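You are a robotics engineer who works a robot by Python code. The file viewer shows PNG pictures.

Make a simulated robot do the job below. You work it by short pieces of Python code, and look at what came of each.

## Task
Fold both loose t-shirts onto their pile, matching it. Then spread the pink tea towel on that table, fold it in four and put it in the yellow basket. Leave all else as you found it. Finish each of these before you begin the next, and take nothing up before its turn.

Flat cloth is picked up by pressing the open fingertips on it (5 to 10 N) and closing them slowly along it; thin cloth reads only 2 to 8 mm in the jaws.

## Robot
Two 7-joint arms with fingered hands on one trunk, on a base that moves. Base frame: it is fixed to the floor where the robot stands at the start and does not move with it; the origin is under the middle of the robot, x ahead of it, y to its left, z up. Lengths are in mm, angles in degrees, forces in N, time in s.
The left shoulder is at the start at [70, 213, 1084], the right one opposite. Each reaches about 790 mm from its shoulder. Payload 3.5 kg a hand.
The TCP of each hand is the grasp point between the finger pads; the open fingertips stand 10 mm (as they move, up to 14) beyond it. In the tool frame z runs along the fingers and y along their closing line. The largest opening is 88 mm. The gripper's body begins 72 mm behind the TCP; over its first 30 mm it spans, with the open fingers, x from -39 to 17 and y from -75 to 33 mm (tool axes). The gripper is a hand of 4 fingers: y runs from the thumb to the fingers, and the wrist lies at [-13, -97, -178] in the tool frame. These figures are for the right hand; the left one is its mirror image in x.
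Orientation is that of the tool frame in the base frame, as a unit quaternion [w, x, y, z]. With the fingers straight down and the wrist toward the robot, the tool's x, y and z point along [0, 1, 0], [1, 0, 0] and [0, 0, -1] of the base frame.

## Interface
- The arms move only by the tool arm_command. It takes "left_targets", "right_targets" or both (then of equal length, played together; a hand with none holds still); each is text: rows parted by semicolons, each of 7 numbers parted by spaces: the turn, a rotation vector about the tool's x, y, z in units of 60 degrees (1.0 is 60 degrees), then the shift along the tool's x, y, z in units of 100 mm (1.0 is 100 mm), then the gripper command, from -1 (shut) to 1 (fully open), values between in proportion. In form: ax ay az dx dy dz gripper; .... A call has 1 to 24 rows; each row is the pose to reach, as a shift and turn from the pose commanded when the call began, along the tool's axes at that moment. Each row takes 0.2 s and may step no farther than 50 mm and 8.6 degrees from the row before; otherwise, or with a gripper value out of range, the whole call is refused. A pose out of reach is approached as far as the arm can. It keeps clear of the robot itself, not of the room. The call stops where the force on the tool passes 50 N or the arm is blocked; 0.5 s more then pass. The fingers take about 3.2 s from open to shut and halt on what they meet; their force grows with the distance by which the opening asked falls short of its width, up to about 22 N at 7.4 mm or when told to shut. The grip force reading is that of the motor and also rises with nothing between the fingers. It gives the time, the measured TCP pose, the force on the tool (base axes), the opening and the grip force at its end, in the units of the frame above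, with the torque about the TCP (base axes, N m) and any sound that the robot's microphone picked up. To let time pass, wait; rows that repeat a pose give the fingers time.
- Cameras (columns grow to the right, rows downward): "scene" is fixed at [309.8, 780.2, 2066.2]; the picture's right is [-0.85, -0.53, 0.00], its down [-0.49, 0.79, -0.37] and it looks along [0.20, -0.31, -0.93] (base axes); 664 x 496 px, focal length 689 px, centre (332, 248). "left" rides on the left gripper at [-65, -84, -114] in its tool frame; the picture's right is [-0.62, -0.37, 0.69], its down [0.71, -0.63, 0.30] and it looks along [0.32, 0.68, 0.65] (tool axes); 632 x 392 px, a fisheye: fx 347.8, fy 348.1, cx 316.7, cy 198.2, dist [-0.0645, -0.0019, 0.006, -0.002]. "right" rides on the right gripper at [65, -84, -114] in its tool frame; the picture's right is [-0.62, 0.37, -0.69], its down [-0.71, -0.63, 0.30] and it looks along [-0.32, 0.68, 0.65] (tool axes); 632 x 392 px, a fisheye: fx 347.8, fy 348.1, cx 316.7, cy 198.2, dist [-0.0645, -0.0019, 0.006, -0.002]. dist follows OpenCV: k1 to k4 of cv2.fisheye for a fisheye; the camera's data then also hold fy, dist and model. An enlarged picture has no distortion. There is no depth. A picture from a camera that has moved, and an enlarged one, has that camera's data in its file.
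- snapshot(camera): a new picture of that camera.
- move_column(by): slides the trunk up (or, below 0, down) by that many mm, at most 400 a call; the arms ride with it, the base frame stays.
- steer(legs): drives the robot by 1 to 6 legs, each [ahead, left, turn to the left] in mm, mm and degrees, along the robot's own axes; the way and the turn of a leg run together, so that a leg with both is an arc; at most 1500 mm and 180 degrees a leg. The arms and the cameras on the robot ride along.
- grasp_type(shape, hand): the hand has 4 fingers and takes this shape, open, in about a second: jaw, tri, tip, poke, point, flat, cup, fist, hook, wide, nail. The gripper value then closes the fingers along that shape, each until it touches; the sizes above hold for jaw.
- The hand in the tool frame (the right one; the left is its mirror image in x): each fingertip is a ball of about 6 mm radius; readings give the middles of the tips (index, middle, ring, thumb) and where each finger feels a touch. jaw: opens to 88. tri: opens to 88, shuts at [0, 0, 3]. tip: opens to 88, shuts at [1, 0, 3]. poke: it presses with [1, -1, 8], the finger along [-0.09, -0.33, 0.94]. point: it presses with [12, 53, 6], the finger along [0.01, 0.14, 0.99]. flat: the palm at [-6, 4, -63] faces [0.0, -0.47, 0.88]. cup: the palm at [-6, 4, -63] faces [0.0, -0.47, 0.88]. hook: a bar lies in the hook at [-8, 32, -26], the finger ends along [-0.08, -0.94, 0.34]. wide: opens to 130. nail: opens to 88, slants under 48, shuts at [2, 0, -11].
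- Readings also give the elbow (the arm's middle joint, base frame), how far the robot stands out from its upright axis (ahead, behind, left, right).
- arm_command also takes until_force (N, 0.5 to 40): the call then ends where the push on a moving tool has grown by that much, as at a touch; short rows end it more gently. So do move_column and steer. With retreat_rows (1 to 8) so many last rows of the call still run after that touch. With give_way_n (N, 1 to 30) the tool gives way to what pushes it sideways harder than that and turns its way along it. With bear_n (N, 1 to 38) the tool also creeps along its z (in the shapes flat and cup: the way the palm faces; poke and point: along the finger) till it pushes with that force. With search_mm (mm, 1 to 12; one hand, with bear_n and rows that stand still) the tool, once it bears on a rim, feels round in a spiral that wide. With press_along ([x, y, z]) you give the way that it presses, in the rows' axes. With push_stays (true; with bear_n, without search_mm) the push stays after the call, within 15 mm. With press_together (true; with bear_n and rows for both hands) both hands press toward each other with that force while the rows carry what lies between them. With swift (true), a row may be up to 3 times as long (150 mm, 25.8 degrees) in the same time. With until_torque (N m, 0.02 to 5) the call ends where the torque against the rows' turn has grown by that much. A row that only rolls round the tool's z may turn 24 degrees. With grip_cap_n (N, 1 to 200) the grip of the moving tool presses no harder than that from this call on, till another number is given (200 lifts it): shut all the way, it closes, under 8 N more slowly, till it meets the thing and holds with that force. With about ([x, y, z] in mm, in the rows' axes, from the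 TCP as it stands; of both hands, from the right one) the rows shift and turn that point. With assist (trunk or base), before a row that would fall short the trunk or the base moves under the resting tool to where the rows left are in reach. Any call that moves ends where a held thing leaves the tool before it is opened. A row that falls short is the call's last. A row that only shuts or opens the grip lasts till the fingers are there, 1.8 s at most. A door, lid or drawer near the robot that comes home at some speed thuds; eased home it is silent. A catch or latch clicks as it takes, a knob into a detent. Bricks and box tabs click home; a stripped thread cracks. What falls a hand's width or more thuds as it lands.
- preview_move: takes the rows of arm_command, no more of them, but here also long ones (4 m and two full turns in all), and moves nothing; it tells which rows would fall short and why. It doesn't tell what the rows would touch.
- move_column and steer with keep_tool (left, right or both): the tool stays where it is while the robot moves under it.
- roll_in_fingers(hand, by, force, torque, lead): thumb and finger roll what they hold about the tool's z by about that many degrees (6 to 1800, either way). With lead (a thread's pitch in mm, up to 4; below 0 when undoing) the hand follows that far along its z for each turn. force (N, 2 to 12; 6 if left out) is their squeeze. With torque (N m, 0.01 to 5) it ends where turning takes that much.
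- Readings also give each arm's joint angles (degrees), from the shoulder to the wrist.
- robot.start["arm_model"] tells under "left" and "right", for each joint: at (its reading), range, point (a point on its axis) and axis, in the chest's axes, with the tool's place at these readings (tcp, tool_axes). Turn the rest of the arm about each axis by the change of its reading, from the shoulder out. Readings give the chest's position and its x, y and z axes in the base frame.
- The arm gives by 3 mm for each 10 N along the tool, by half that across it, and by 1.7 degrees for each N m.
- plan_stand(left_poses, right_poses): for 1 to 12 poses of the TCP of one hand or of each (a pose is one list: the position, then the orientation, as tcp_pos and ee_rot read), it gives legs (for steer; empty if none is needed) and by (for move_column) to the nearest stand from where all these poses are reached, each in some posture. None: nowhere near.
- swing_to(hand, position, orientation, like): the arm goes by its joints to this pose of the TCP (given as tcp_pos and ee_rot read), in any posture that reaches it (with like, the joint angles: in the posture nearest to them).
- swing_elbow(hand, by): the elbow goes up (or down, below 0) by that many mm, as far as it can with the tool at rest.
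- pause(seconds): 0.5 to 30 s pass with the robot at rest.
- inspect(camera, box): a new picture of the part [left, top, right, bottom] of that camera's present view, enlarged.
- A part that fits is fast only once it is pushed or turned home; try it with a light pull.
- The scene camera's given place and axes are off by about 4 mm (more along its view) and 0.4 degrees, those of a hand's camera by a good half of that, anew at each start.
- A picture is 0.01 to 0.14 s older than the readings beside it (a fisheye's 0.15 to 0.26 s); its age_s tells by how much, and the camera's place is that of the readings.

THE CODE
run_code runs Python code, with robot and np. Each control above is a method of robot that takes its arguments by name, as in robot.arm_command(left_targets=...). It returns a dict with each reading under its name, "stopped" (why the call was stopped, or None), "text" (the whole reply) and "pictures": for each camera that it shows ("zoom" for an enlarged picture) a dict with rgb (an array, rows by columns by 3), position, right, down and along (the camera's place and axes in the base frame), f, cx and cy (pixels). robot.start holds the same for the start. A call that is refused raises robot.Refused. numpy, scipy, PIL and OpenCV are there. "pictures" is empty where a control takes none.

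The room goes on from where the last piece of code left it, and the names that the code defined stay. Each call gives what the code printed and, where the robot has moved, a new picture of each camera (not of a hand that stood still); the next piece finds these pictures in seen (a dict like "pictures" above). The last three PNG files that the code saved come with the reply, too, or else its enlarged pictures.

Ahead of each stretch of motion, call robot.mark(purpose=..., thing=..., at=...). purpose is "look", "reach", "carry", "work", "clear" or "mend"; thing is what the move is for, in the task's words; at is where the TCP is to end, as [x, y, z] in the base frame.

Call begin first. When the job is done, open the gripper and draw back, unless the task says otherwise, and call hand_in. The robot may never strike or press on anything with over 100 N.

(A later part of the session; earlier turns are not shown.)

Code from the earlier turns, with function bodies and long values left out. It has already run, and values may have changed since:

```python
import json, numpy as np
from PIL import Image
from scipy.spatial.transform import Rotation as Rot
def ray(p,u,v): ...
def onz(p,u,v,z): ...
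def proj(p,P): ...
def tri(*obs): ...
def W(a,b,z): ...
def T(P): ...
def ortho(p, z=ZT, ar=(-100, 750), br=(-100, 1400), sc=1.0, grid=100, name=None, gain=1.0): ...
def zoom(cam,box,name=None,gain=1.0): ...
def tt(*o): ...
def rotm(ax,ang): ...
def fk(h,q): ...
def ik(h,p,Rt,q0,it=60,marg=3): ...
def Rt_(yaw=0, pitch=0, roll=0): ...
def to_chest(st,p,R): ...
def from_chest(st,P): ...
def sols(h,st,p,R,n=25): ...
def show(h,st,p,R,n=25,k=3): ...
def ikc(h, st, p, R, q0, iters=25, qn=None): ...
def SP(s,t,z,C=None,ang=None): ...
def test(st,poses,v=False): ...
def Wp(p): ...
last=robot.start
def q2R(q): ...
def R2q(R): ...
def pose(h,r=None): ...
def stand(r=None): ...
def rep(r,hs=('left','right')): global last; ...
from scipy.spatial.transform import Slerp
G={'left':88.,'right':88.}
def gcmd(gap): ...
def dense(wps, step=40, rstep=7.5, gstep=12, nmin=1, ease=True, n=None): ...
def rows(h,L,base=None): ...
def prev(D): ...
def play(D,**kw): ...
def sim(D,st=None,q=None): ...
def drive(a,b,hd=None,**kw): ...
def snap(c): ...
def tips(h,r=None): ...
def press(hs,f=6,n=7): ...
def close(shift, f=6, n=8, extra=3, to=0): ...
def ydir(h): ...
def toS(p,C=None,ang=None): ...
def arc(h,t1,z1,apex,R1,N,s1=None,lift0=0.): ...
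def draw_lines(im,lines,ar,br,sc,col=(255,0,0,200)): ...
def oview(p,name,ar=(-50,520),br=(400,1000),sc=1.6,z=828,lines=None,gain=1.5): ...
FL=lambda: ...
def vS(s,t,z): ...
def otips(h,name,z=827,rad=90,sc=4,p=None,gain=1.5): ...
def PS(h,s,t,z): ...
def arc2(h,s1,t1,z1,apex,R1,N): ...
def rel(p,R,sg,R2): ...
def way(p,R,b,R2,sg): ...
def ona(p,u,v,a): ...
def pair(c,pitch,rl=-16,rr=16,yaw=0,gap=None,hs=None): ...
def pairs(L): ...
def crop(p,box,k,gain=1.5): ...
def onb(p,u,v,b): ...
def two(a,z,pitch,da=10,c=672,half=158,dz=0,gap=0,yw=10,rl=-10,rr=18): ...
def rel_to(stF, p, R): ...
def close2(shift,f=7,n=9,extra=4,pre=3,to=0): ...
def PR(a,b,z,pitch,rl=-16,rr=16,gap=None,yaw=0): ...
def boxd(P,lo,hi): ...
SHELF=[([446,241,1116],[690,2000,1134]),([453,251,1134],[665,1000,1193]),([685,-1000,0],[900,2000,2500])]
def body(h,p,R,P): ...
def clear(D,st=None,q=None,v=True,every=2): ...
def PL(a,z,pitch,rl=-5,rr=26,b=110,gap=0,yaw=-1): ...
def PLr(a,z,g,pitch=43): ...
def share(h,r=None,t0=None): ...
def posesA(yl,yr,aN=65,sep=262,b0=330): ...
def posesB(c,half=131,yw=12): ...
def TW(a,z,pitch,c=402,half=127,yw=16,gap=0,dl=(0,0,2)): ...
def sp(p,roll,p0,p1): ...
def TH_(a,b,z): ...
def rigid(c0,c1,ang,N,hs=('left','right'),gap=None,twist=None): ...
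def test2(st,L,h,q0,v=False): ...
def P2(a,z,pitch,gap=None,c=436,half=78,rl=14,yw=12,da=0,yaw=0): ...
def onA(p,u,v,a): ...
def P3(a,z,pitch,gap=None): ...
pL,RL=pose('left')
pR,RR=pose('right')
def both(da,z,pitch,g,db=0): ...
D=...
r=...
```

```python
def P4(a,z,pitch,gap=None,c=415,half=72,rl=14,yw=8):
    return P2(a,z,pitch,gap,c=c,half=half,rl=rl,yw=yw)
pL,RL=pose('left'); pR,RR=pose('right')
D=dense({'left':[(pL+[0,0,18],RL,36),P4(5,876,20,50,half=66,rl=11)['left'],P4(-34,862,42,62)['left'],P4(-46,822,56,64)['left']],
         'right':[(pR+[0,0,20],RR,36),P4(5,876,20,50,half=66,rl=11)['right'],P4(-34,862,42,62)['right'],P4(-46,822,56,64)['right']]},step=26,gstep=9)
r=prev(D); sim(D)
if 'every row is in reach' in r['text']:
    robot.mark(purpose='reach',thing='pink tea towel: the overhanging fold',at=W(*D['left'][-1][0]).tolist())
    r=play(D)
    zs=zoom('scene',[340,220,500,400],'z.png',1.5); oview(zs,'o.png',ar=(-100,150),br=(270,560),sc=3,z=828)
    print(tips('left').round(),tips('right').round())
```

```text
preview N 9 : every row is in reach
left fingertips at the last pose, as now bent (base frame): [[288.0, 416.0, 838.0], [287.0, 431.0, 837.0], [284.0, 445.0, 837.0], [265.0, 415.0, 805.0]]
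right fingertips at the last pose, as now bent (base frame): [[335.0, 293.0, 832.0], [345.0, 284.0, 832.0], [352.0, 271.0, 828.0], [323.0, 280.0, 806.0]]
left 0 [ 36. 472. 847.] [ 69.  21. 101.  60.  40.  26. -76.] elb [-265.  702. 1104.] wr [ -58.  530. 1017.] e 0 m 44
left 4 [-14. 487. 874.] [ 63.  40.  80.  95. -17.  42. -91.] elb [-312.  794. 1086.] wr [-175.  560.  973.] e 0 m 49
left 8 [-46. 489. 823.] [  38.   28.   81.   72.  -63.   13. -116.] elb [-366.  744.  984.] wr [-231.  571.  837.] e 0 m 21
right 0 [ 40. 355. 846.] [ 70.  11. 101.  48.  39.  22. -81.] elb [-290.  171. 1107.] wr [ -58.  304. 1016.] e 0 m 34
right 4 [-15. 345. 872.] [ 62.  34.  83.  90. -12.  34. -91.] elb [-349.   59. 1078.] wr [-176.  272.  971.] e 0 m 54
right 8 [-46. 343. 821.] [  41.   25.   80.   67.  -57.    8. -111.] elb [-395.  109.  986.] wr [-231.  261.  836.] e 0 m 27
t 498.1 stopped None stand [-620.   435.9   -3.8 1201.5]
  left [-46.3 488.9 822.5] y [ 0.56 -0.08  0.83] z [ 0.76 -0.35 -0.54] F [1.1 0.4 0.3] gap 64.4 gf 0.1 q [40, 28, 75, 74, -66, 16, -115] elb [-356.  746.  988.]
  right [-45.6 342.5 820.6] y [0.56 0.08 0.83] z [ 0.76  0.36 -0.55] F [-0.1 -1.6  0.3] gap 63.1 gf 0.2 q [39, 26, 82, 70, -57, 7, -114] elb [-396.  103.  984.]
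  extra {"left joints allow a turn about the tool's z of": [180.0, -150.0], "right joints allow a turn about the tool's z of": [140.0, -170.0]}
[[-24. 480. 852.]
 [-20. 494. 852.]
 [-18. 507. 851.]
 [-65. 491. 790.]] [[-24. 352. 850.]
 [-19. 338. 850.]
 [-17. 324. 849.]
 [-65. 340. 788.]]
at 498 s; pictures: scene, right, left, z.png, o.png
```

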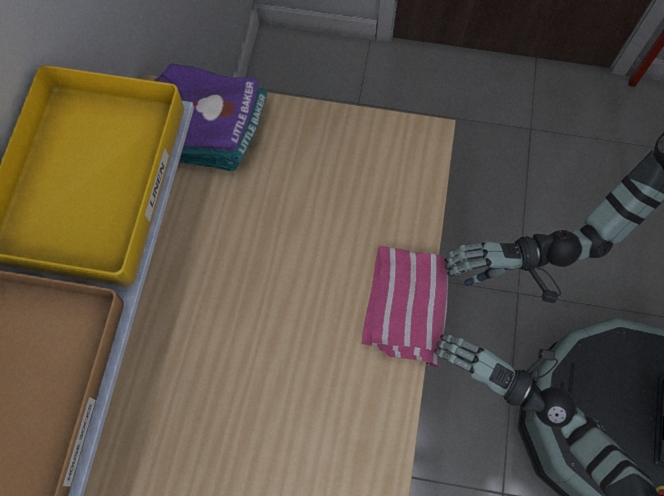

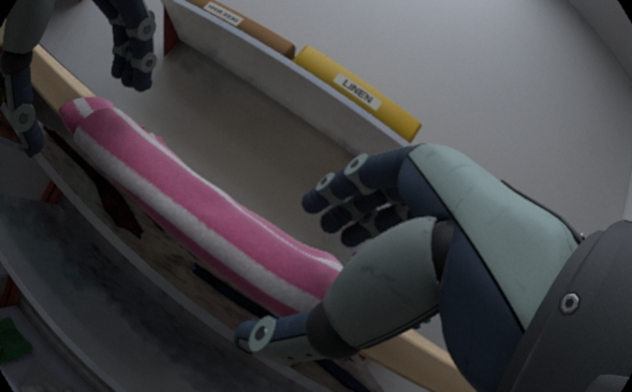

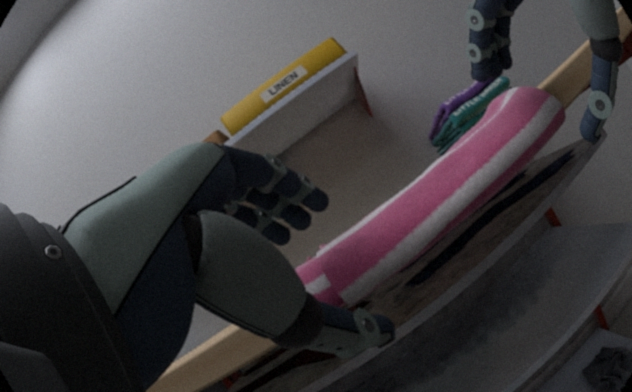

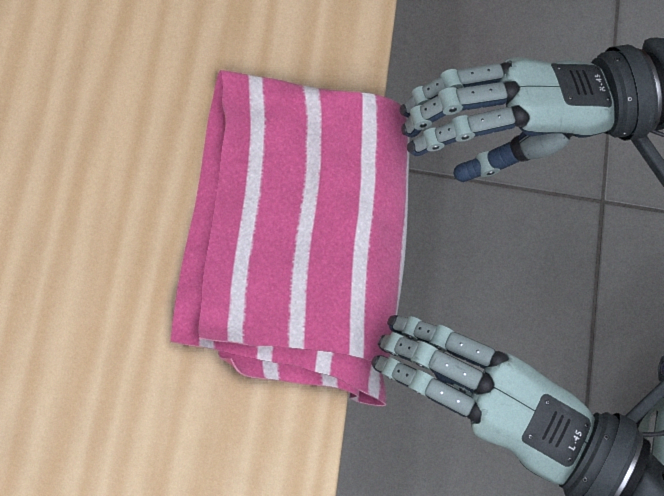

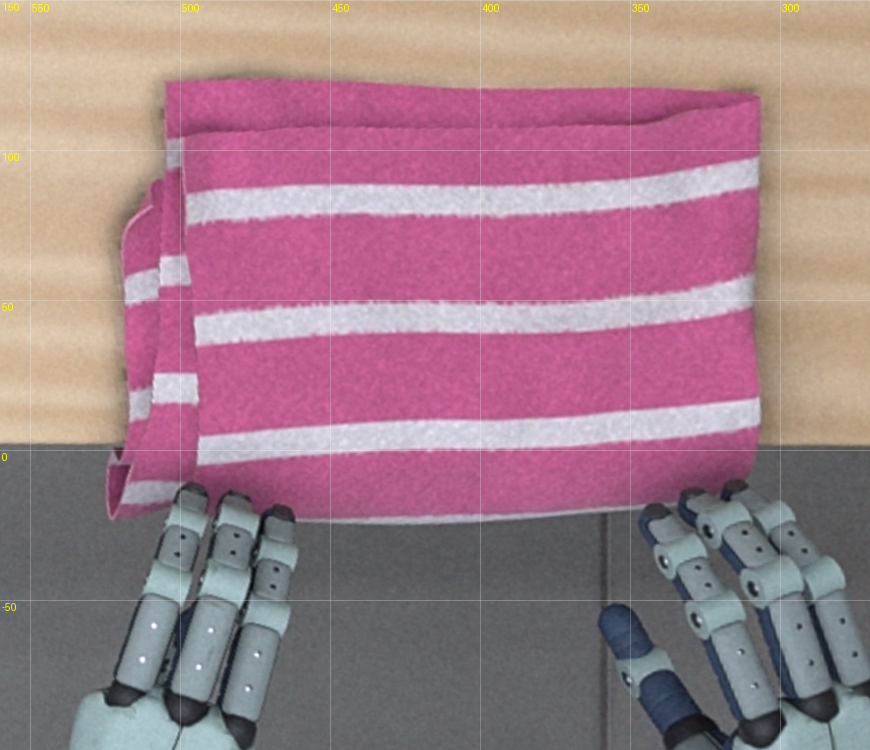

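```python
zl=zoom('left',[300,60,600,350],'l.png',1.6); zr=zoom('right',[30,70,330,360],'r.png',1.6)
pl=snap('left'); pr=snap('right')
print('left cam', [onA(pl,u,v,-18) for u,v in ((348,308),(400,274),(480,211),(562,126))])
print('right cam',[onA(pr,u,v,-18) for u,v in ((74,140),(130,203),(200,266),(275,313))])
```

```text
left cam [array([-18. , 500.8, 798.5]), array([-18. , 467.9, 796.4]), array([-18. , 411.3, 794.4]), array([-18. , 323.9, 795.3])]
right cam [array([-18. , 496.6, 787.8]), array([-18. , 433.9, 785.8]), array([-18. , 379.4, 785.5]), array([-18. , 332.6, 790. ])]
at 498 s; pictures: l.png, r.png
```

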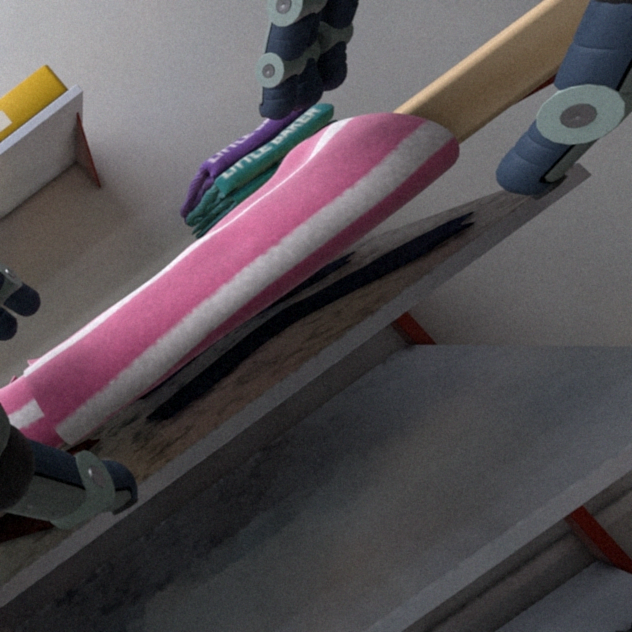

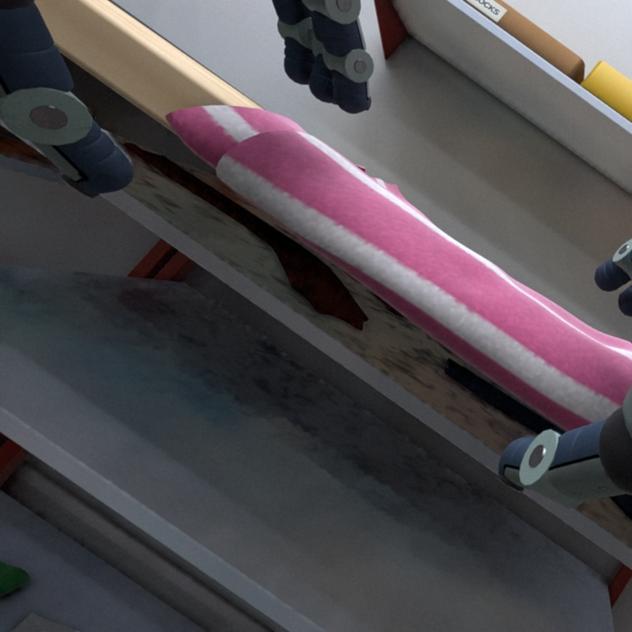

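```python
def P5(a,z,pitch,gap=None): return P4(a,z,pitch,gap,c=412,half=70)
D=dense(pairs([P5(-34,812,56,72),P5(11,812,56,72)]),step=17)
r=prev(D)
if 'every row is in reach' in r['text']:
    robot.mark(purpose='reach',thing='pink tea towel: take the packet by its fold',at=W(11,484,813).tolist())
    r=play(D)
    print(tips('left').round(),tips('right').round())
    if not r['stopped']:
        D=dense(pairs([P5(3,818,56,52),P5(-14,824,56,28),P5(-20,829,56,0)]),step=20,gstep=6,ease=False)
        for h in D: D[h]+= [D[h][-1]]*3
        r=play(D)
        zs=zoom('scene',[340,220,500,400]); oview(zs,'o.png',ar=(-100,150),br=(270,560),sc=3,z=828)
        zl=zoom('left',[280,40,600,350],'l.png',1.6); zr=zoom('right',[30,50,350,360],'r.png',1.6)
```

```text
preview N 4 : every row is in reach
left fingertips at the last pose, as now bent (base frame): [[352.0, 436.0, 843.0], [351.0, 450.0, 843.0], [348.0, 464.0, 842.0], [311.0, 430.0, 781.0]]
right fingertips at the last pose, as now bent (base frame): [[399.0, 321.0, 842.0], [408.0, 311.0, 840.0], [416.0, 299.0, 841.0], [366.0, 294.0, 779.0]]
t 499.5 stopped None stand [-620.   435.9   -3.8 1201.5]
  left [ 11.2 484.  813.9] y [ 0.55 -0.08  0.83] z [ 0.76 -0.35 -0.54] F [1.  0.3 0.2] gap 72.6 gf 0.0 q [43, 20, 78, 55, -59, 12, -104] elb [-339.  708.  987.]
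  right [ 10.6 342.3 811.8] y [0.55 0.08 0.83] z [ 0.77  0.35 -0.54] F [-0.4 -1.6  0.2] gap 71.7 gf 0.0 q [41, 17, 85, 49, -52, 1, -104] elb [-374.  150.  982.]
  extra {"left joints allow a turn about the tool's z of": [190.0, -140.0], "right joints allow a turn about the tool's z of": [130.0, -180.0]}
[[ 36. 475. 847.]
 [ 40. 487. 845.]
 [ 42. 502. 846.]
 [ -9. 486. 777.]] [[ 34. 352. 845.]
 [ 40. 338. 844.]
 [ 41. 324. 844.]
 [-12. 339. 775.]]
t 503.4 stopped None stand [-620.   435.9   -3.8 1201.5]
  left [-20.6 484.5 829.6] y [ 0.56 -0.07  0.83] z [ 0.76 -0.35 -0.54] F [0.6 0.2 0.4] gap 0.9 gf 22.1 q [42, 26, 77, 70, -62, 16, -112] elb [-347.  737.  992.]
  right [-20.2 342.4 828.4] y [0.55 0.08 0.83] z [ 0.76  0.35 -0.54] F [-0.8 -1.2  1.3] gap 2.4 gf 22.5 q [41, 24, 84, 66, -54, 6, -111] elb [-385.  113.  987.]
  extra {'left_mean force': [0.76, 0.25, 0.49], 'right_mean force': [-0.07, -1.28, 2.0], "left joints allow a turn about the tool's z of": [180.0, -140.0], "right joints allow a turn about the tool's z of": [140.0, -180.0]}
at 504 s; pictures: scene, right, left, o.png, l.png, r.png
```

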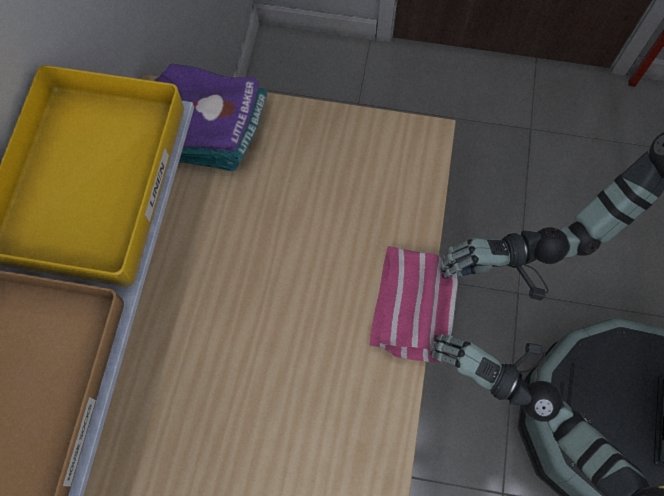

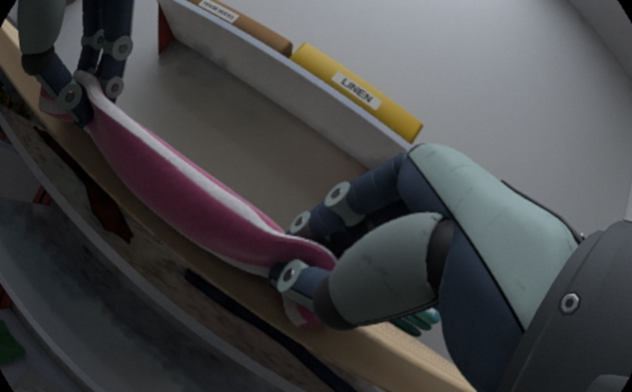

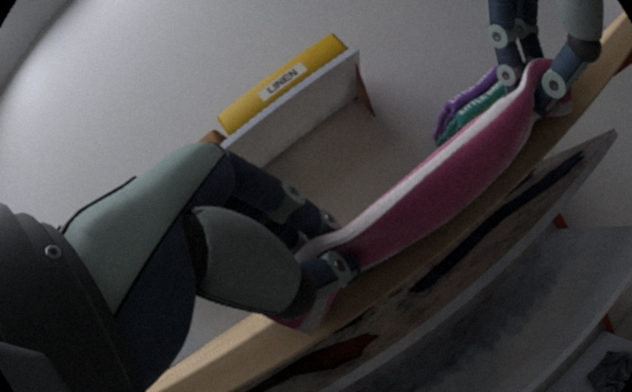

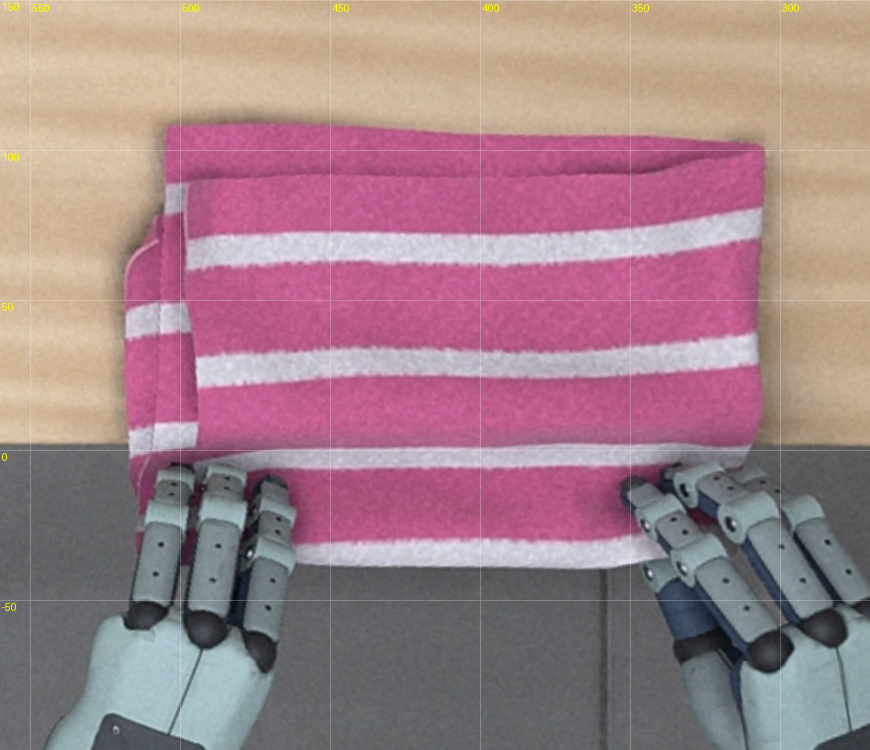

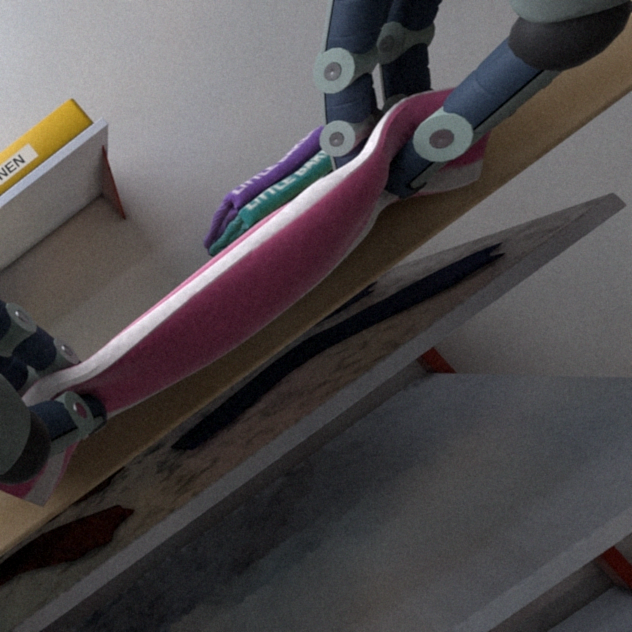

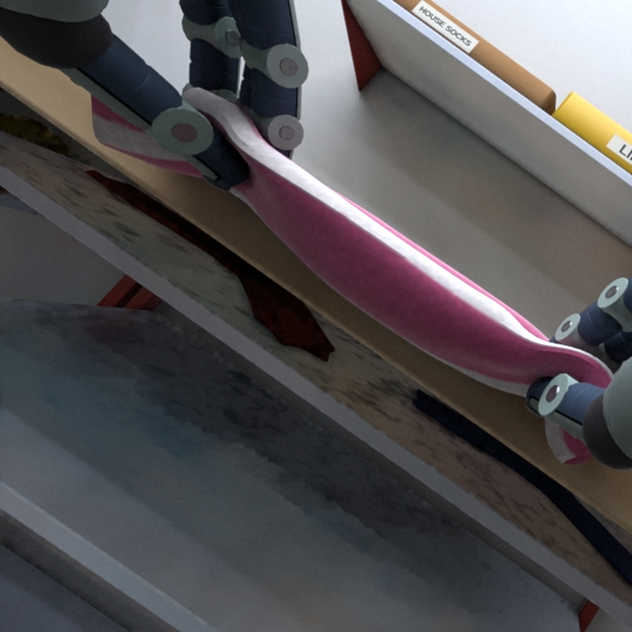

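```python
print(pose('left'),pose('right'),stand(),G)
```

```text
(array([-20.55176534, 484.46427623, 829.6       ]), array([[ 0.32943418,  0.55546599,  0.76349896],
       [ 0.93411184, -0.07397434, -0.34923182],
       [-0.13750707,  0.82824231, -0.54323703]])) (array([-20.1919971, 342.357026 , 828.4      ]), array([[-0.33472766,  0.55052823,  0.7647719 ],
       [ 0.93234126,  0.07571988,  0.35356226],
       [ 0.13673757,  0.83137547, -0.53862572]])) (np.float64(-620.0258353487129), np.float64(435.90988002123885), np.float64(-3.849999999999998), 1201.5) {'left': 0.0, 'right': 0.0}
at 504 s; pictures: none, as the robot has not moved
```

```python
ps=snap('scene'); pl=snap('left'); pr=snap('right')
Image.fromarray(ps['rgb']).resize((1328,992),Image.LANCZOS).save('s.png')
Image.fromarray(np.vstack([pl['rgb'],pr['rgb']])).resize((948,1176),Image.LANCZOS).save('h.png')
print(SHELF)
print(last['text'])
```

```text
[([446, 241, 1116], [690, 2000, 1134]), ([453, 251, 1134], [665, 1000, 1193]), ([685, -1000, 0], [900, 2000, 2500])]
time: 503.4
left_tcp_pos: [299.0, 423.9, 829.6]
left_ee_rot: [0.37, 0.58, 0.659, 0.302]
left_wrist_force: [0.5, 0.4, 0.4]
left_mean force: [0.76, 0.25, 0.49]
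left_ft_torque: [0.0, -0.01, -0.09]
left_finger_gap: 0.9
left_grasp_force: 22.1
left_shape: jaw
left_fingertips: [[-5.0, 6.6, 3.8], [9.5, 3.4, 2.4], [22.4, 0.1, 0.4], [-0.2, -5.2, 1.1]]
left_joint angles: [42.1, 26.1, 77.4, 69.9, -62.3, 16.5, -112.5]
left_elbow: [-99.1, 533.0, 992.0]
right_tcp_pos: [353.6, 292.7, 828.4]
right_ee_rot: [0.138, 0.385, 0.788, 0.46]
right_wrist_force: [-0.3, -1.4, 1.3]
right_mean force: [-0.07, -1.28, 2.0]
right_ft_torque: [-0.01, 0.01, 0.16]
right_finger_gap: 2.4
right_grasp_force: 22.5
right_shape: jaw
right_fingertips: [[5.0, 5.7, 2.8], [-9.0, 5.6, 1.7], [-22.0, 0.1, -0.2], [0.7, -6.7, 0.8]]
right_joint angles: [40.9, 24.3, 83.9, 66.0, -53.6, 6.3, -111.4]
right_elbow: [104.1, -59.0, 987.1]
left joints allow a turn about the tool's z of: [180.0, -140.0]
right joints allow a turn about the tool's z of: [140.0, -180.0]
trunk travel left (down, up): [-765.0, 75.0]
robot x, y, heading: [-236.5, 150.1, 18.6]
stands out: [620.0, 260.0, 390.0, 380.0]
chest position: [-231.0, 152.4, 1201.5]
chest axes: [[0.9462, 0.3237, -0.0026], [-0.3237, 0.9462, -0.0001], [0.0024, 0.0009, 1.0]]
at 504 s; pictures: s.png, h.png
```

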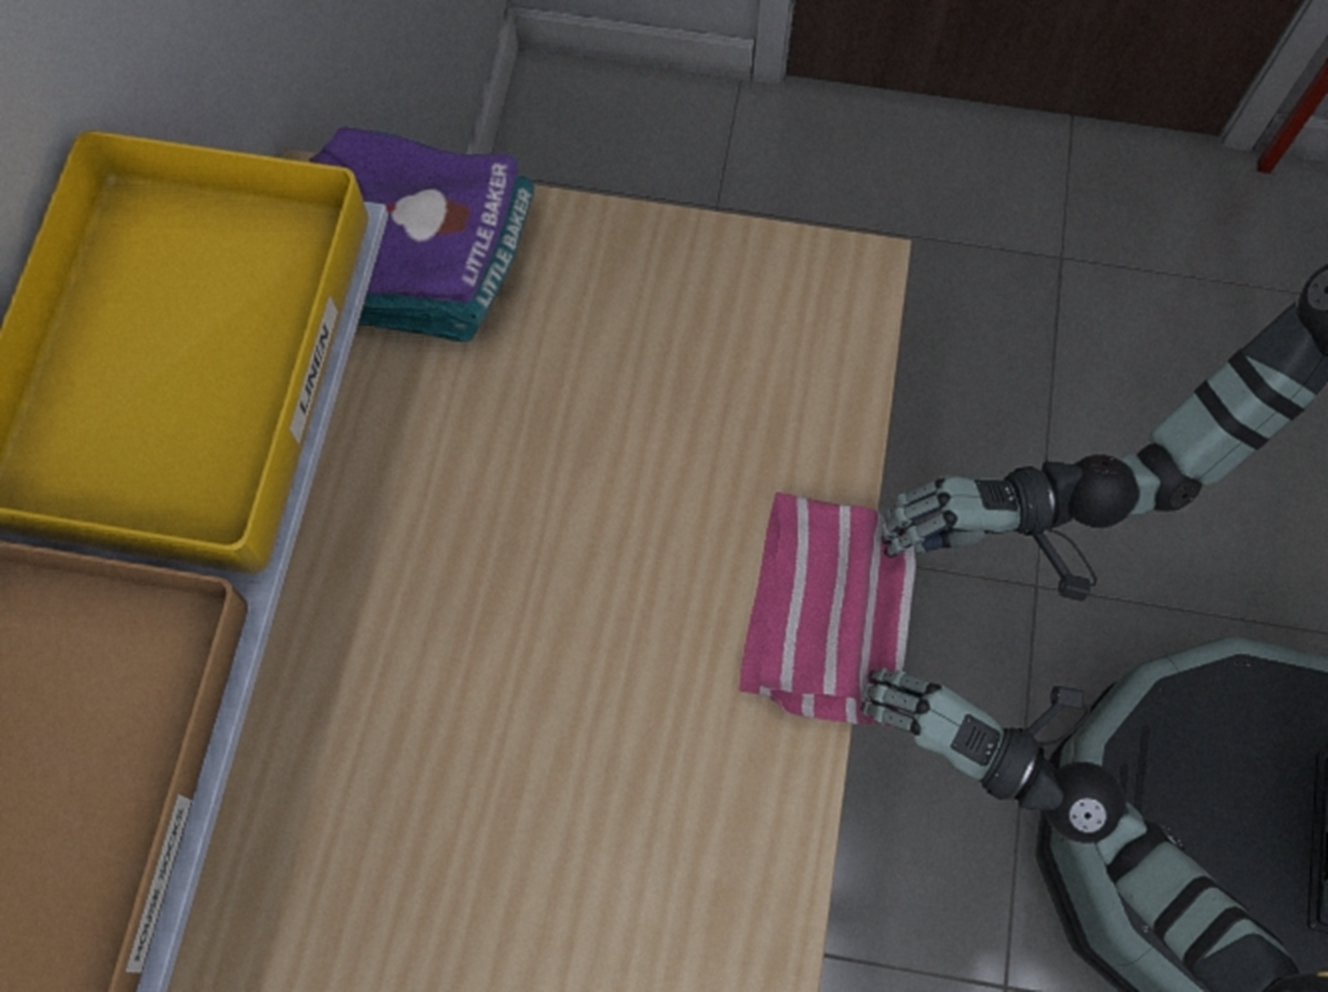

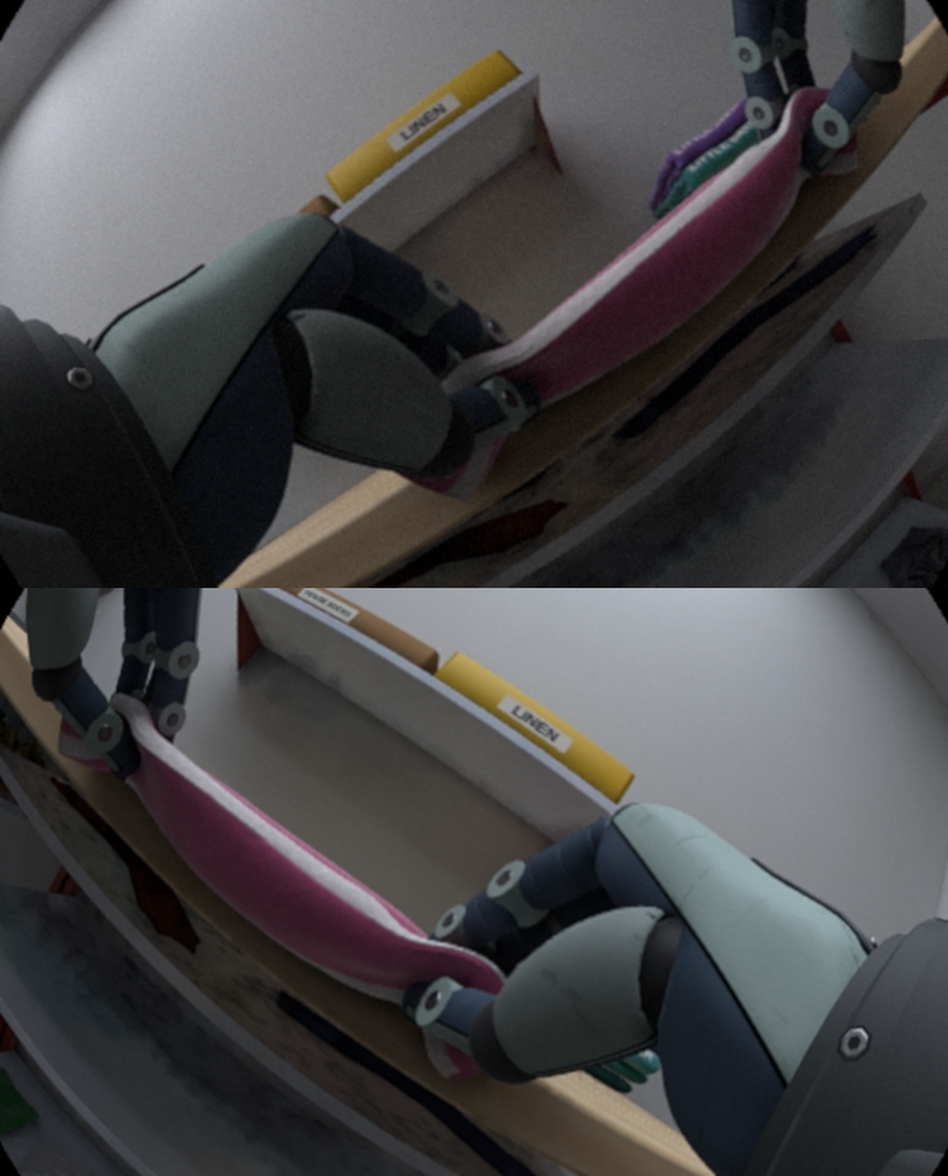

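```python
stF=(-205,404,0,1270)
def P6(a,z,pitch,gap=None,c=404,half=70): return P4(a,z,pitch,gap,c=c,half=half)
st0=stand()
# lift with the arms, at the present stand
L1=[P5(-12,862,56),P5(8,930,52),P5(20,1000,48)]
endF=P6(400,1340-68,55)   # before the trunk rises 68
stG=(stF[0],stF[1],stF[2],st0[3])
E={h:(*rel_to(stG,endF[h][0],endF[h][1]),None) for h in endF}
print({h:E[h][0].round() for h in E})
D1=dense(pairs(L1+[E]),step=40)
q=clear(D1,every=3)
prev(D1)
# lay-down at the final stand
def lin(Ls,n=4):
    out={h:[] for h in ('left','right')}
    for A,B in zip(Ls[:-1],Ls[1:]):
        for h in out:
            S=Slerp([0,1],Rot.from_matrix([A[h][1],B[h][1]]))
            for u in np.arange(1,n+1)/n: out[h].append((A[h][0]*(1-u)+B[h][0]*u,S(u).as_matrix(),0))
    return out
D2=lin([P6(400,1340,55),P6(560,1335,62),P6(620,1290,60),P6(610,1255,48),P6(570,1210,28),P6(525,1175,10)],n=3)
q2=clear(D2,st=stF,q=q,every=1)
```

```text
{'left': array([ -12.,  467., 1273.]), 'right': array([ -21.,  325., 1271.])}
left 0 [-16. 484. 846.] [  42.   28.   82.   72.  -58.   16. -114.] elb [-350.  743.  997.] wr [-202.  566.  861.] e 0 m 26 clr 504 16 zmin 819
left 3 [ 16. 484. 964.] [  57.   39.   88.   96.  -38.   33. -112.] elb [-322.  793. 1067.] wr [-167.  565.  999.] e 0 m 46 clr 428 17 zmin 957
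left 6 [  19.  482. 1093.] [ 72.  46.  94. 108. -16.  43. -99.] elb [-311.  820. 1137.] wr [-162.  567. 1126.] e 0 m 36 clr 400 17 zmin 1084
left 9 [   3.  472. 1221.] [ 89.  48. 101. 113.  12.  47. -78.] elb [-306.  826. 1206.] wr [-177.  564. 1244.] e 0 m 31 clr 423 17 zmin 1158
left 11 [ -12.  467. 1273.] [ 99.  47. 102. 114.  24.  46. -66.] elb [-307.  823. 1242.] wr [-190.  561. 1291.] e 0 m 30 clr 445 17 zmin 1194
right 0 [-16. 342. 845.] [  42.   25.   85.   68.  -51.    7. -112.] elb [-386.  108.  994.] wr [-202.  260.  859.] e 0 m 33 clr 505 16 zmin 817
right 3 [ 16. 342. 962.] [  59.   35.   89.   90.  -31.   26. -108.] elb [-358.   57. 1067.] wr [-167.  260.  997.] e 0 m 53 clr 428 17 zmin 955
right 6 [  17.  340. 1091.] [ 74.  41.  94. 103. -13.  39. -97.] elb [-347.   30. 1136.] wr [-167.  262. 1124.] e 0 m 41 clr 403 17 zmin 1082
right 9 [  -3.  331. 1219.] [ 90.  45. 100. 111.  11.  46. -78.] elb [-351.   14. 1205.] wr [-192.  259. 1242.] e 0 m 33 clr 433 17 zmin 1157
right 11 [ -21.  325. 1271.] [ 98.  46. 102. 114.  24.  47. -67.] elb [-359.   11. 1241.] wr [-211.  256. 1289.] e 0 m 30 clr 459 17 zmin 1193
preview N 12 : every row is in reach
left fingertips at the last pose, as now bent (base frame): [[321.0, 405.0, 1277.0], [319.0, 420.0, 1274.0], [316.0, 433.0, 1270.0], [312.0, 408.0, 1268.0]]
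right fingertips at the last pose, as now bent (base frame): [[361.0, 285.0, 1274.0], [370.0, 273.0, 1272.0], [373.0, 260.0, 1268.0], [356.0, 277.0, 1263.0]]
left 0 [ 453.  476. 1339.] [ 97.  42.  97. 101.  11.  40. -77.] elb [  97.  793. 1304.] wr [ 268.  558. 1349.] e 0 m 43 clr 148 13 zmin 1256
left 1 [ 507.  476. 1338.] [ 96.  36.  94.  87.   2.  32. -82.] elb [ 116.  766. 1300.] wr [ 321.  558. 1340.] e 0 m 53 clr 125 13 zmin 1252
left 2 [ 560.  476. 1336.] [ 95.  28.  91.  69.  -4.  22. -84.] elb [ 135.  728. 1297.] wr [ 374.  558. 1330.] e 0 m 51 clr 100 17 zmin 1249
left 3 [ 580.  476. 1321.] [ 94.  24.  90.  61.  -5.  17. -83.] elb [ 142.  710. 1293.] wr [ 394.  558. 1317.] e 0 m 47 clr 80 17 zmin 1245
left 4 [ 600.  476. 1306.] [ 93.  20.  88.  51.  -6.  12. -82.] elb [ 149.  687. 1287.] wr [ 414.  558. 1305.] e 0 m 43 clr 60 17 zmin 1239
left 5 [ 620.  476. 1291.] [ 92.  13.  87.  38.  -7.   6. -81.] elb [ 156.  655. 1280.] wr [ 434.  558. 1292.] e 0 m 36 clr 40 17 zmin 1232
left 6 [ 617.  476. 1279.] [ 93.  14.  87.  40.  -3.   7. -79.] elb [ 155.  661. 1285.] wr [ 432.  558. 1294.] e 0 m 37 clr 42 17 zmin 1237
left 7 [ 613.  476. 1268.] [ 94.  15.  86.  42.   2.   7. -76.] elb [ 154.  664. 1290.] wr [ 430.  558. 1296.] e 0 m 38 clr 45 17 zmin 1242
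left 8 [ 610.  476. 1256.] [ 95.  15.  85.  42.   6.   7. -74.] elb [ 154.  664. 1295.] wr [ 429.  557. 1297.] e 0 m 38 clr 48 17 zmin 1247
left 9 [ 597.  476. 1241.] [ 97.  17.  85.  46.  15.   8. -71.] elb [ 151.  672. 1305.] wr [ 421.  556. 1304.] e 0 m 40 clr 52 17 zmin 1245
left 10 [ 583.  476. 1226.] [ 99.  17.  85.  47.  23.   7. -67.] elb [ 150.  672. 1314.] wr [ 417.  555. 1310.] e 0 m 40 clr 35 17 zmin 1228
left 11 [ 570.  476. 1211.] [100.  16.  84.  46.  30.   4. -64.] elb [ 150.  668. 1322.] wr [ 414.  554. 1315.] e 0 m 39 clr 17 17 zmin 1210
left 12 [ 555.  476. 1199.] [102.  15.  83.  46.  36.   2. -61.] elb [ 149.  663. 1330.] wr [ 411.  552. 1320.] e 0 m 38 clr 3 17 zmin 1196
left 13 [ 540.  476. 1188.] [104.  13.  81.  44.  42.  -2. -58.] elb [ 148.  655. 1337.] wr [ 409.  550. 1324.] e 0 m 36 clr -2 17 zmin 1182
left 14 [ 525.  476. 1176.] [105.  11.  77.  41.  46.  -8. -56.] elb [ 148.  644. 1343.] wr [ 409.  548. 1326.] e 0 m 34 clr -2 17 zmin 1168
right 0 [ 453.  334. 1337.] [ 97.  42.  97. 101.  10.  40. -77.] elb [ 100.   15. 1303.] wr [ 268.  252. 1347.] e 0 m 43 clr 146 13 zmin 1255
right 1 [ 507.  334. 1336.] [ 96.  36.  94.  87.   2.  32. -82.] elb [ 118.   42. 1299.] wr [ 321.  252. 1338.] e 0 m 53 clr 123 13 zmin 1251
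right 2 [ 560.  334. 1334.] [ 95.  27.  91.  69.  -4.  22. -84.] elb [ 137.   80. 1296.] wr [ 374.  252. 1328.] e 0 m 50 clr 100 17 zmin 1248
right 3 [ 580.  334. 1319.] [ 94.  23.  89.  60.  -5.  18. -83.] elb [ 144.   99. 1291.] wr [ 394.  252. 1315.] e 0 m 46 clr 80 17 zmin 1243
right 4 [ 600.  334. 1304.] [ 93.  19.  88.  51.  -6.  13. -82.] elb [ 150.  122. 1286.] wr [ 414.  252. 1303.] e 0 m 42 clr 60 17 zmin 1238
right 5 [ 620.  334. 1289.] [ 92.  13.  87.  38.  -7.   6. -81.] elb [ 156.  154. 1279.] wr [ 434.  252. 1290.] e 0 m 36 clr 40 17 zmin 1231
right 6 [ 617.  334. 1277.] [ 93.  14.  86.  40.  -3.   7. -79.] elb [ 155.  148. 1284.] wr [ 432.  252. 1292.] e 0 m 37 clr 42 17 zmin 1236
right 7 [ 613.  334. 1266.] [ 94.  14.  86.  41.   2.   8. -76.] elb [ 155.  145. 1289.] wr [ 430.  252. 1294.] e 0 m 37 clr 45 17 zmin 1241
right 8 [ 610.  334. 1254.] [ 95.  14.  85.  42.   6.   7. -74.] elb [ 154.  145. 1293.] wr [ 429.  253. 1296.] e 0 m 37 clr 48 17 zmin 1245
right 9 [ 597.  334. 1239.] [ 97.  16.  85.  45.  15.   8. -71.] elb [ 152.  137. 1303.] wr [ 421.  254. 1302.] e 0 m 39 clr 50 17 zmin 1243
right 10 [ 583.  334. 1224.] [ 99.  16.  85.  47.  23.   7. -67.] elb [ 151.  136. 1312.] wr [ 417.  255. 1308.] e 0 m 39 clr 33 17 zmin 1226
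right 11 [ 570.  334. 1209.] [100.  15.  84.  46.  30.   5. -64.] elb [ 150.  141. 1320.] wr [ 414.  256. 1313.] e 0 m 38 clr 15 17 zmin 1208
right 12 [ 555.  334. 1197.] [102.  14.  83.  45.  36.   2. -61.] elb [ 150.  145. 1328.] wr [ 411.  258. 1318.] e 0 m 37 clr 1 17 zmin 1194
right 13 [ 540.  334. 1186.] [104.  13.  81.  43.  42.  -2. -58.] elb [ 149.  153. 1335.] wr [ 409.  260. 1322.] e 0 m 36 clr -2 17 zmin 1180
right 14 [ 525.  334. 1174.] [105.  10.  77.  40.  46.  -7. -56.] elb [ 149.  165. 1341.] wr [ 409.  262. 1324.] e 0 m 33 clr -2 17 zmin 1166
at 504 s; pictures: scene
```

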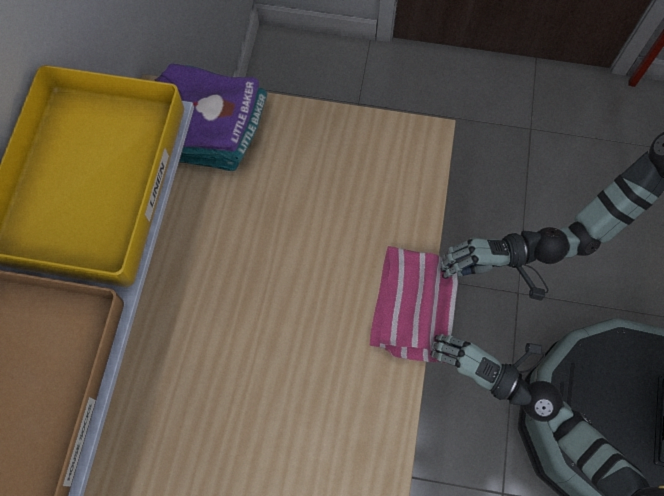

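```python
robot.mark(purpose='carry',thing='pink tea towel',at=[float(x) for x in W(525,404,1175)])
D1=dense(pairs(L1+[E]),step=30)
r=play(D1)
if not r['stopped']:
    r=rep(robot.move_column(by=68))
ps=snap('scene'); pl=snap('left'); pr=snap('right')
Image.fromarray(ps['rgb']).resize((1328,992),Image.LANCZOS).save('s.png')
Image.fromarray(np.vstack([pl['rgb'],pr['rgb']])).resize((948,1176),Image.LANCZOS).save('h.png')
```

```text
t 508.0 stopped None stand [-620.   435.9   -3.8 1202.8]
  left [ -11.6  466.  1272.8] y [ 0.56 -0.12  0.82] z [ 0.73 -0.4  -0.55] F [ 0.8 -0.1  0.1] gap 0.0 gf 21.7 q [92, 45, 112, 116, 28, 48, -70] elb [-297.  821. 1220.]
  right [ -20.7  326.1 1269.8] y [0.57 0.05 0.82] z [ 0.77  0.3  -0.56] F [ 0.  -1.2  0. ] gap 0.0 gf 22.6 q [88, 45, 116, 116, 30, 49, -71] elb [-346.   14. 1208.]
  extra {"left joints allow a turn about the tool's z of": [200.0, -20.0], "right joints allow a turn about the tool's z of": [20.0, -200.0]}
t 509.6 stopped None stand [-620.   435.9   -3.8 1269.8]
  left [ -11.4  466.1 1340.2] y [ 0.56 -0.12  0.82] z [ 0.73 -0.4  -0.56] F [ 1.2 -0.2  0.1] gap 0.0 gf 22.2 q [92, 45, 112, 116, 28, 48, -69] elb [-297.  821. 1288.]
  right [ -20.1  325.9 1337.7] y [0.57 0.05 0.82] z [ 0.77  0.3  -0.56] F [-0.1 -0.7  0.1] gap 0.0 gf 22.2 q [88, 45, 116, 116, 30, 49, -71] elb [-346.   14. 1275.]
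at 511 s; pictures: scene, right, left, s.png, h.png
```

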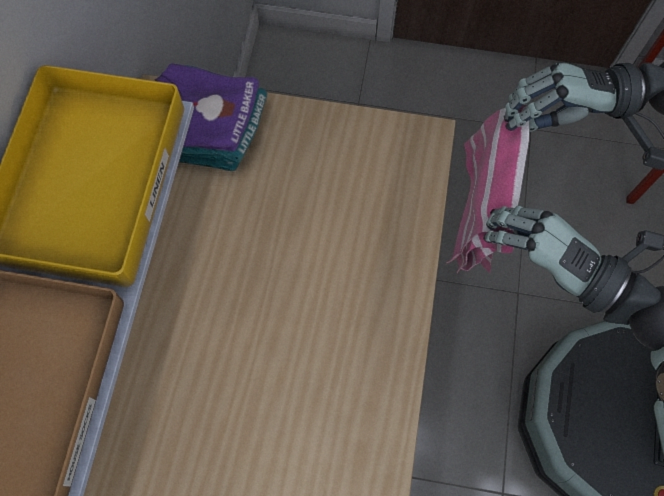

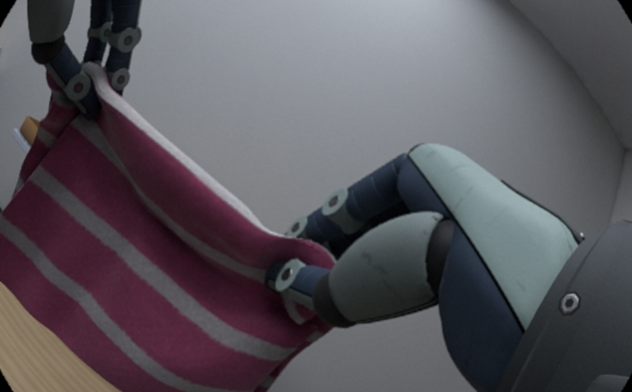

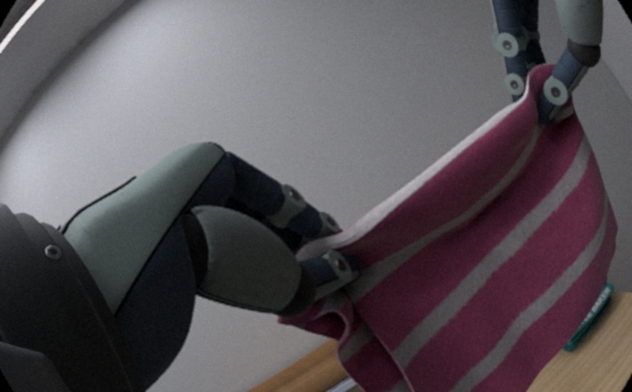

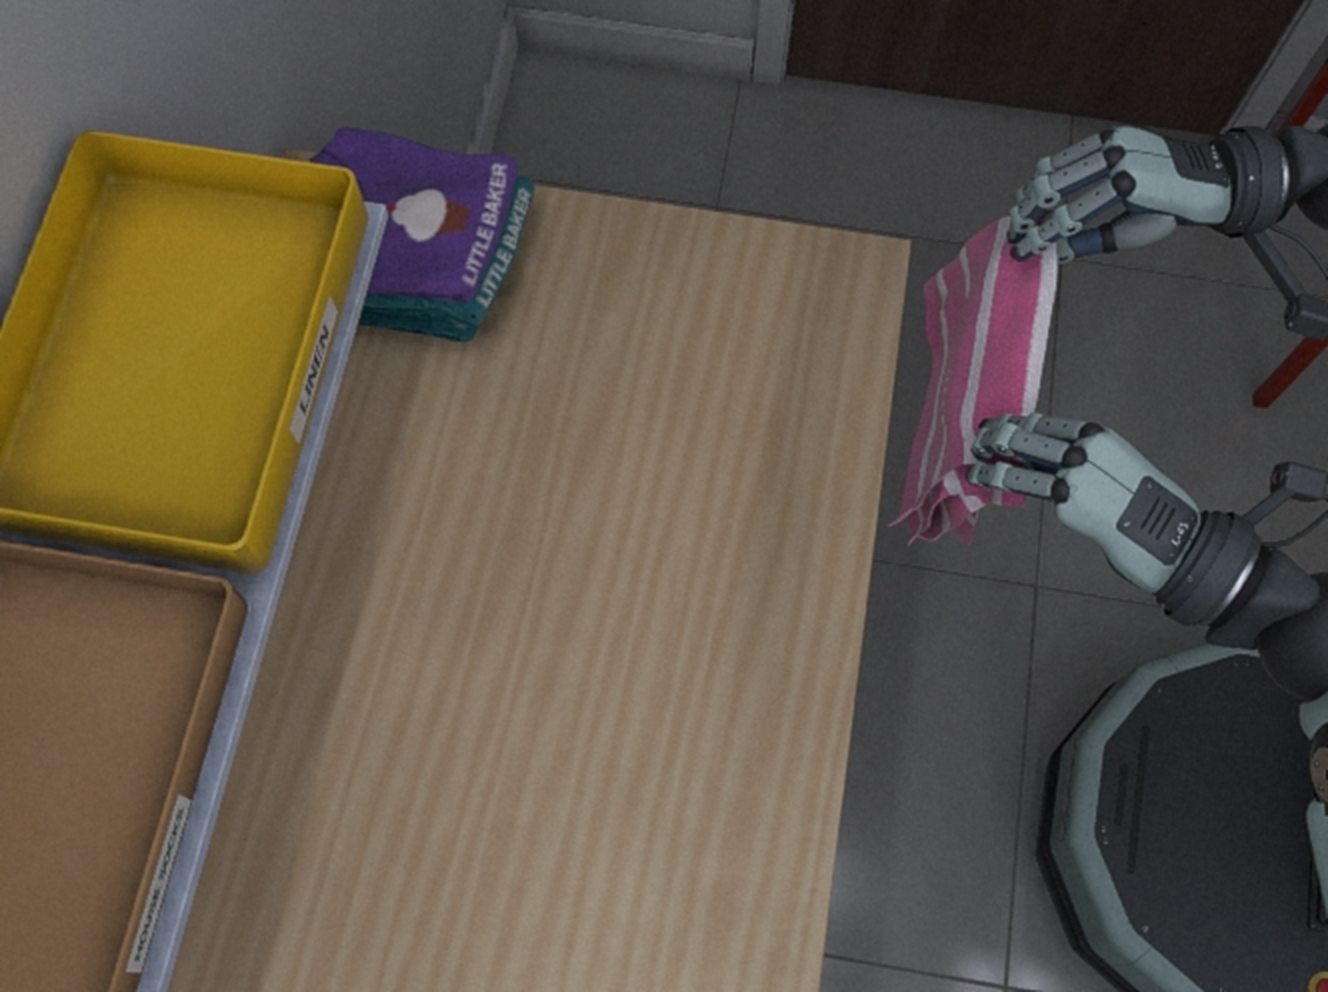

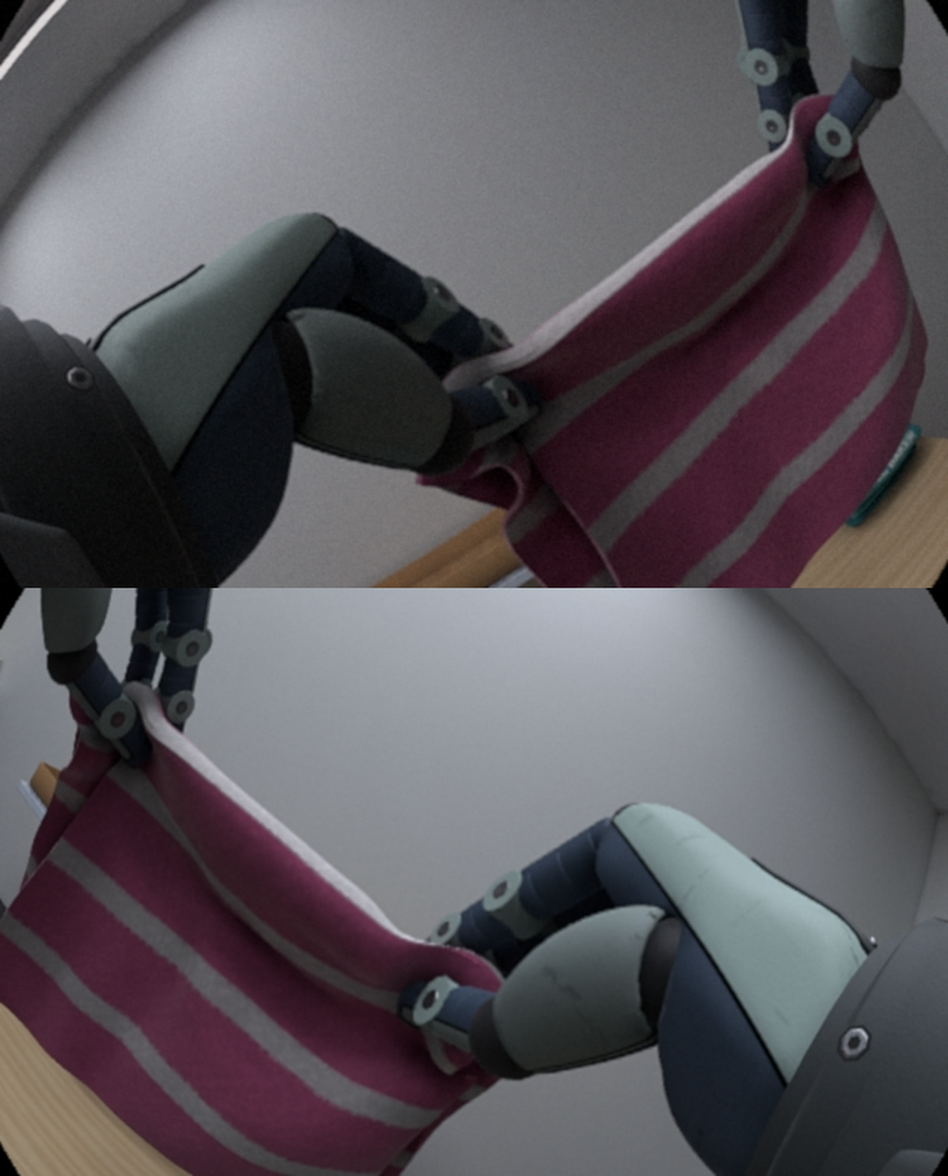

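```python
for uv in [(925,287),(892,525),(908,545),(972,543),(920,440)]:
    print(uv,[T(onz(ps,uv[0]/2,uv[1]/2,z)).round() for z in (1205,1225)])
r=drive(-205,404,0)
ps=snap('scene'); pl=snap('left'); pr=snap('right')
Image.fromarray(ps['rgb']).resize((1328,992),Image.LANCZOS).save('s.png')
Image.fromarray(np.vstack([pl['rgb'],pr['rgb']])).resize((948,1176),Image.LANCZOS).save('h.png')
```

```text
(925, 287) [array([  25.,  284., 1205.]), array([  28.,  297., 1225.])]
(892, 525) [array([  29.,  469., 1205.]), array([  31.,  477., 1225.])]
(908, 545) [array([  17.,  482., 1205.]), array([  20.,  489., 1225.])]
(972, 543) [array([ -25.,  473., 1205.]), array([ -21.,  481., 1225.])]
(920, 440) [array([  17.,  404., 1205.]), array([  19.,  414., 1225.])]
t 514.7 stopped None stand [-2.0820e+02  4.0790e+02  6.0000e-01  1.2694e+03]
  left [ 394.   481.7 1341. ] y [ 0.57 -0.08  0.82] z [ 0.76 -0.34 -0.56] F [ 1.4  0.3 -0.1] gap 0.0 gf 21.7 q [92, 45, 112, 116, 28, 48, -69] elb [  84.  815. 1288.]
  right [ 396.2  341.9 1338.1] y [0.57 0.09 0.82] z [ 0.75  0.35 -0.56] F [-0.3 -1.2  0.1] gap 0.0 gf 21.7 q [88, 45, 116, 116, 30, 49, -71] elb [  94.    7. 1276.]
at 516 s; pictures: scene, right, left, s.png, h.png
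```

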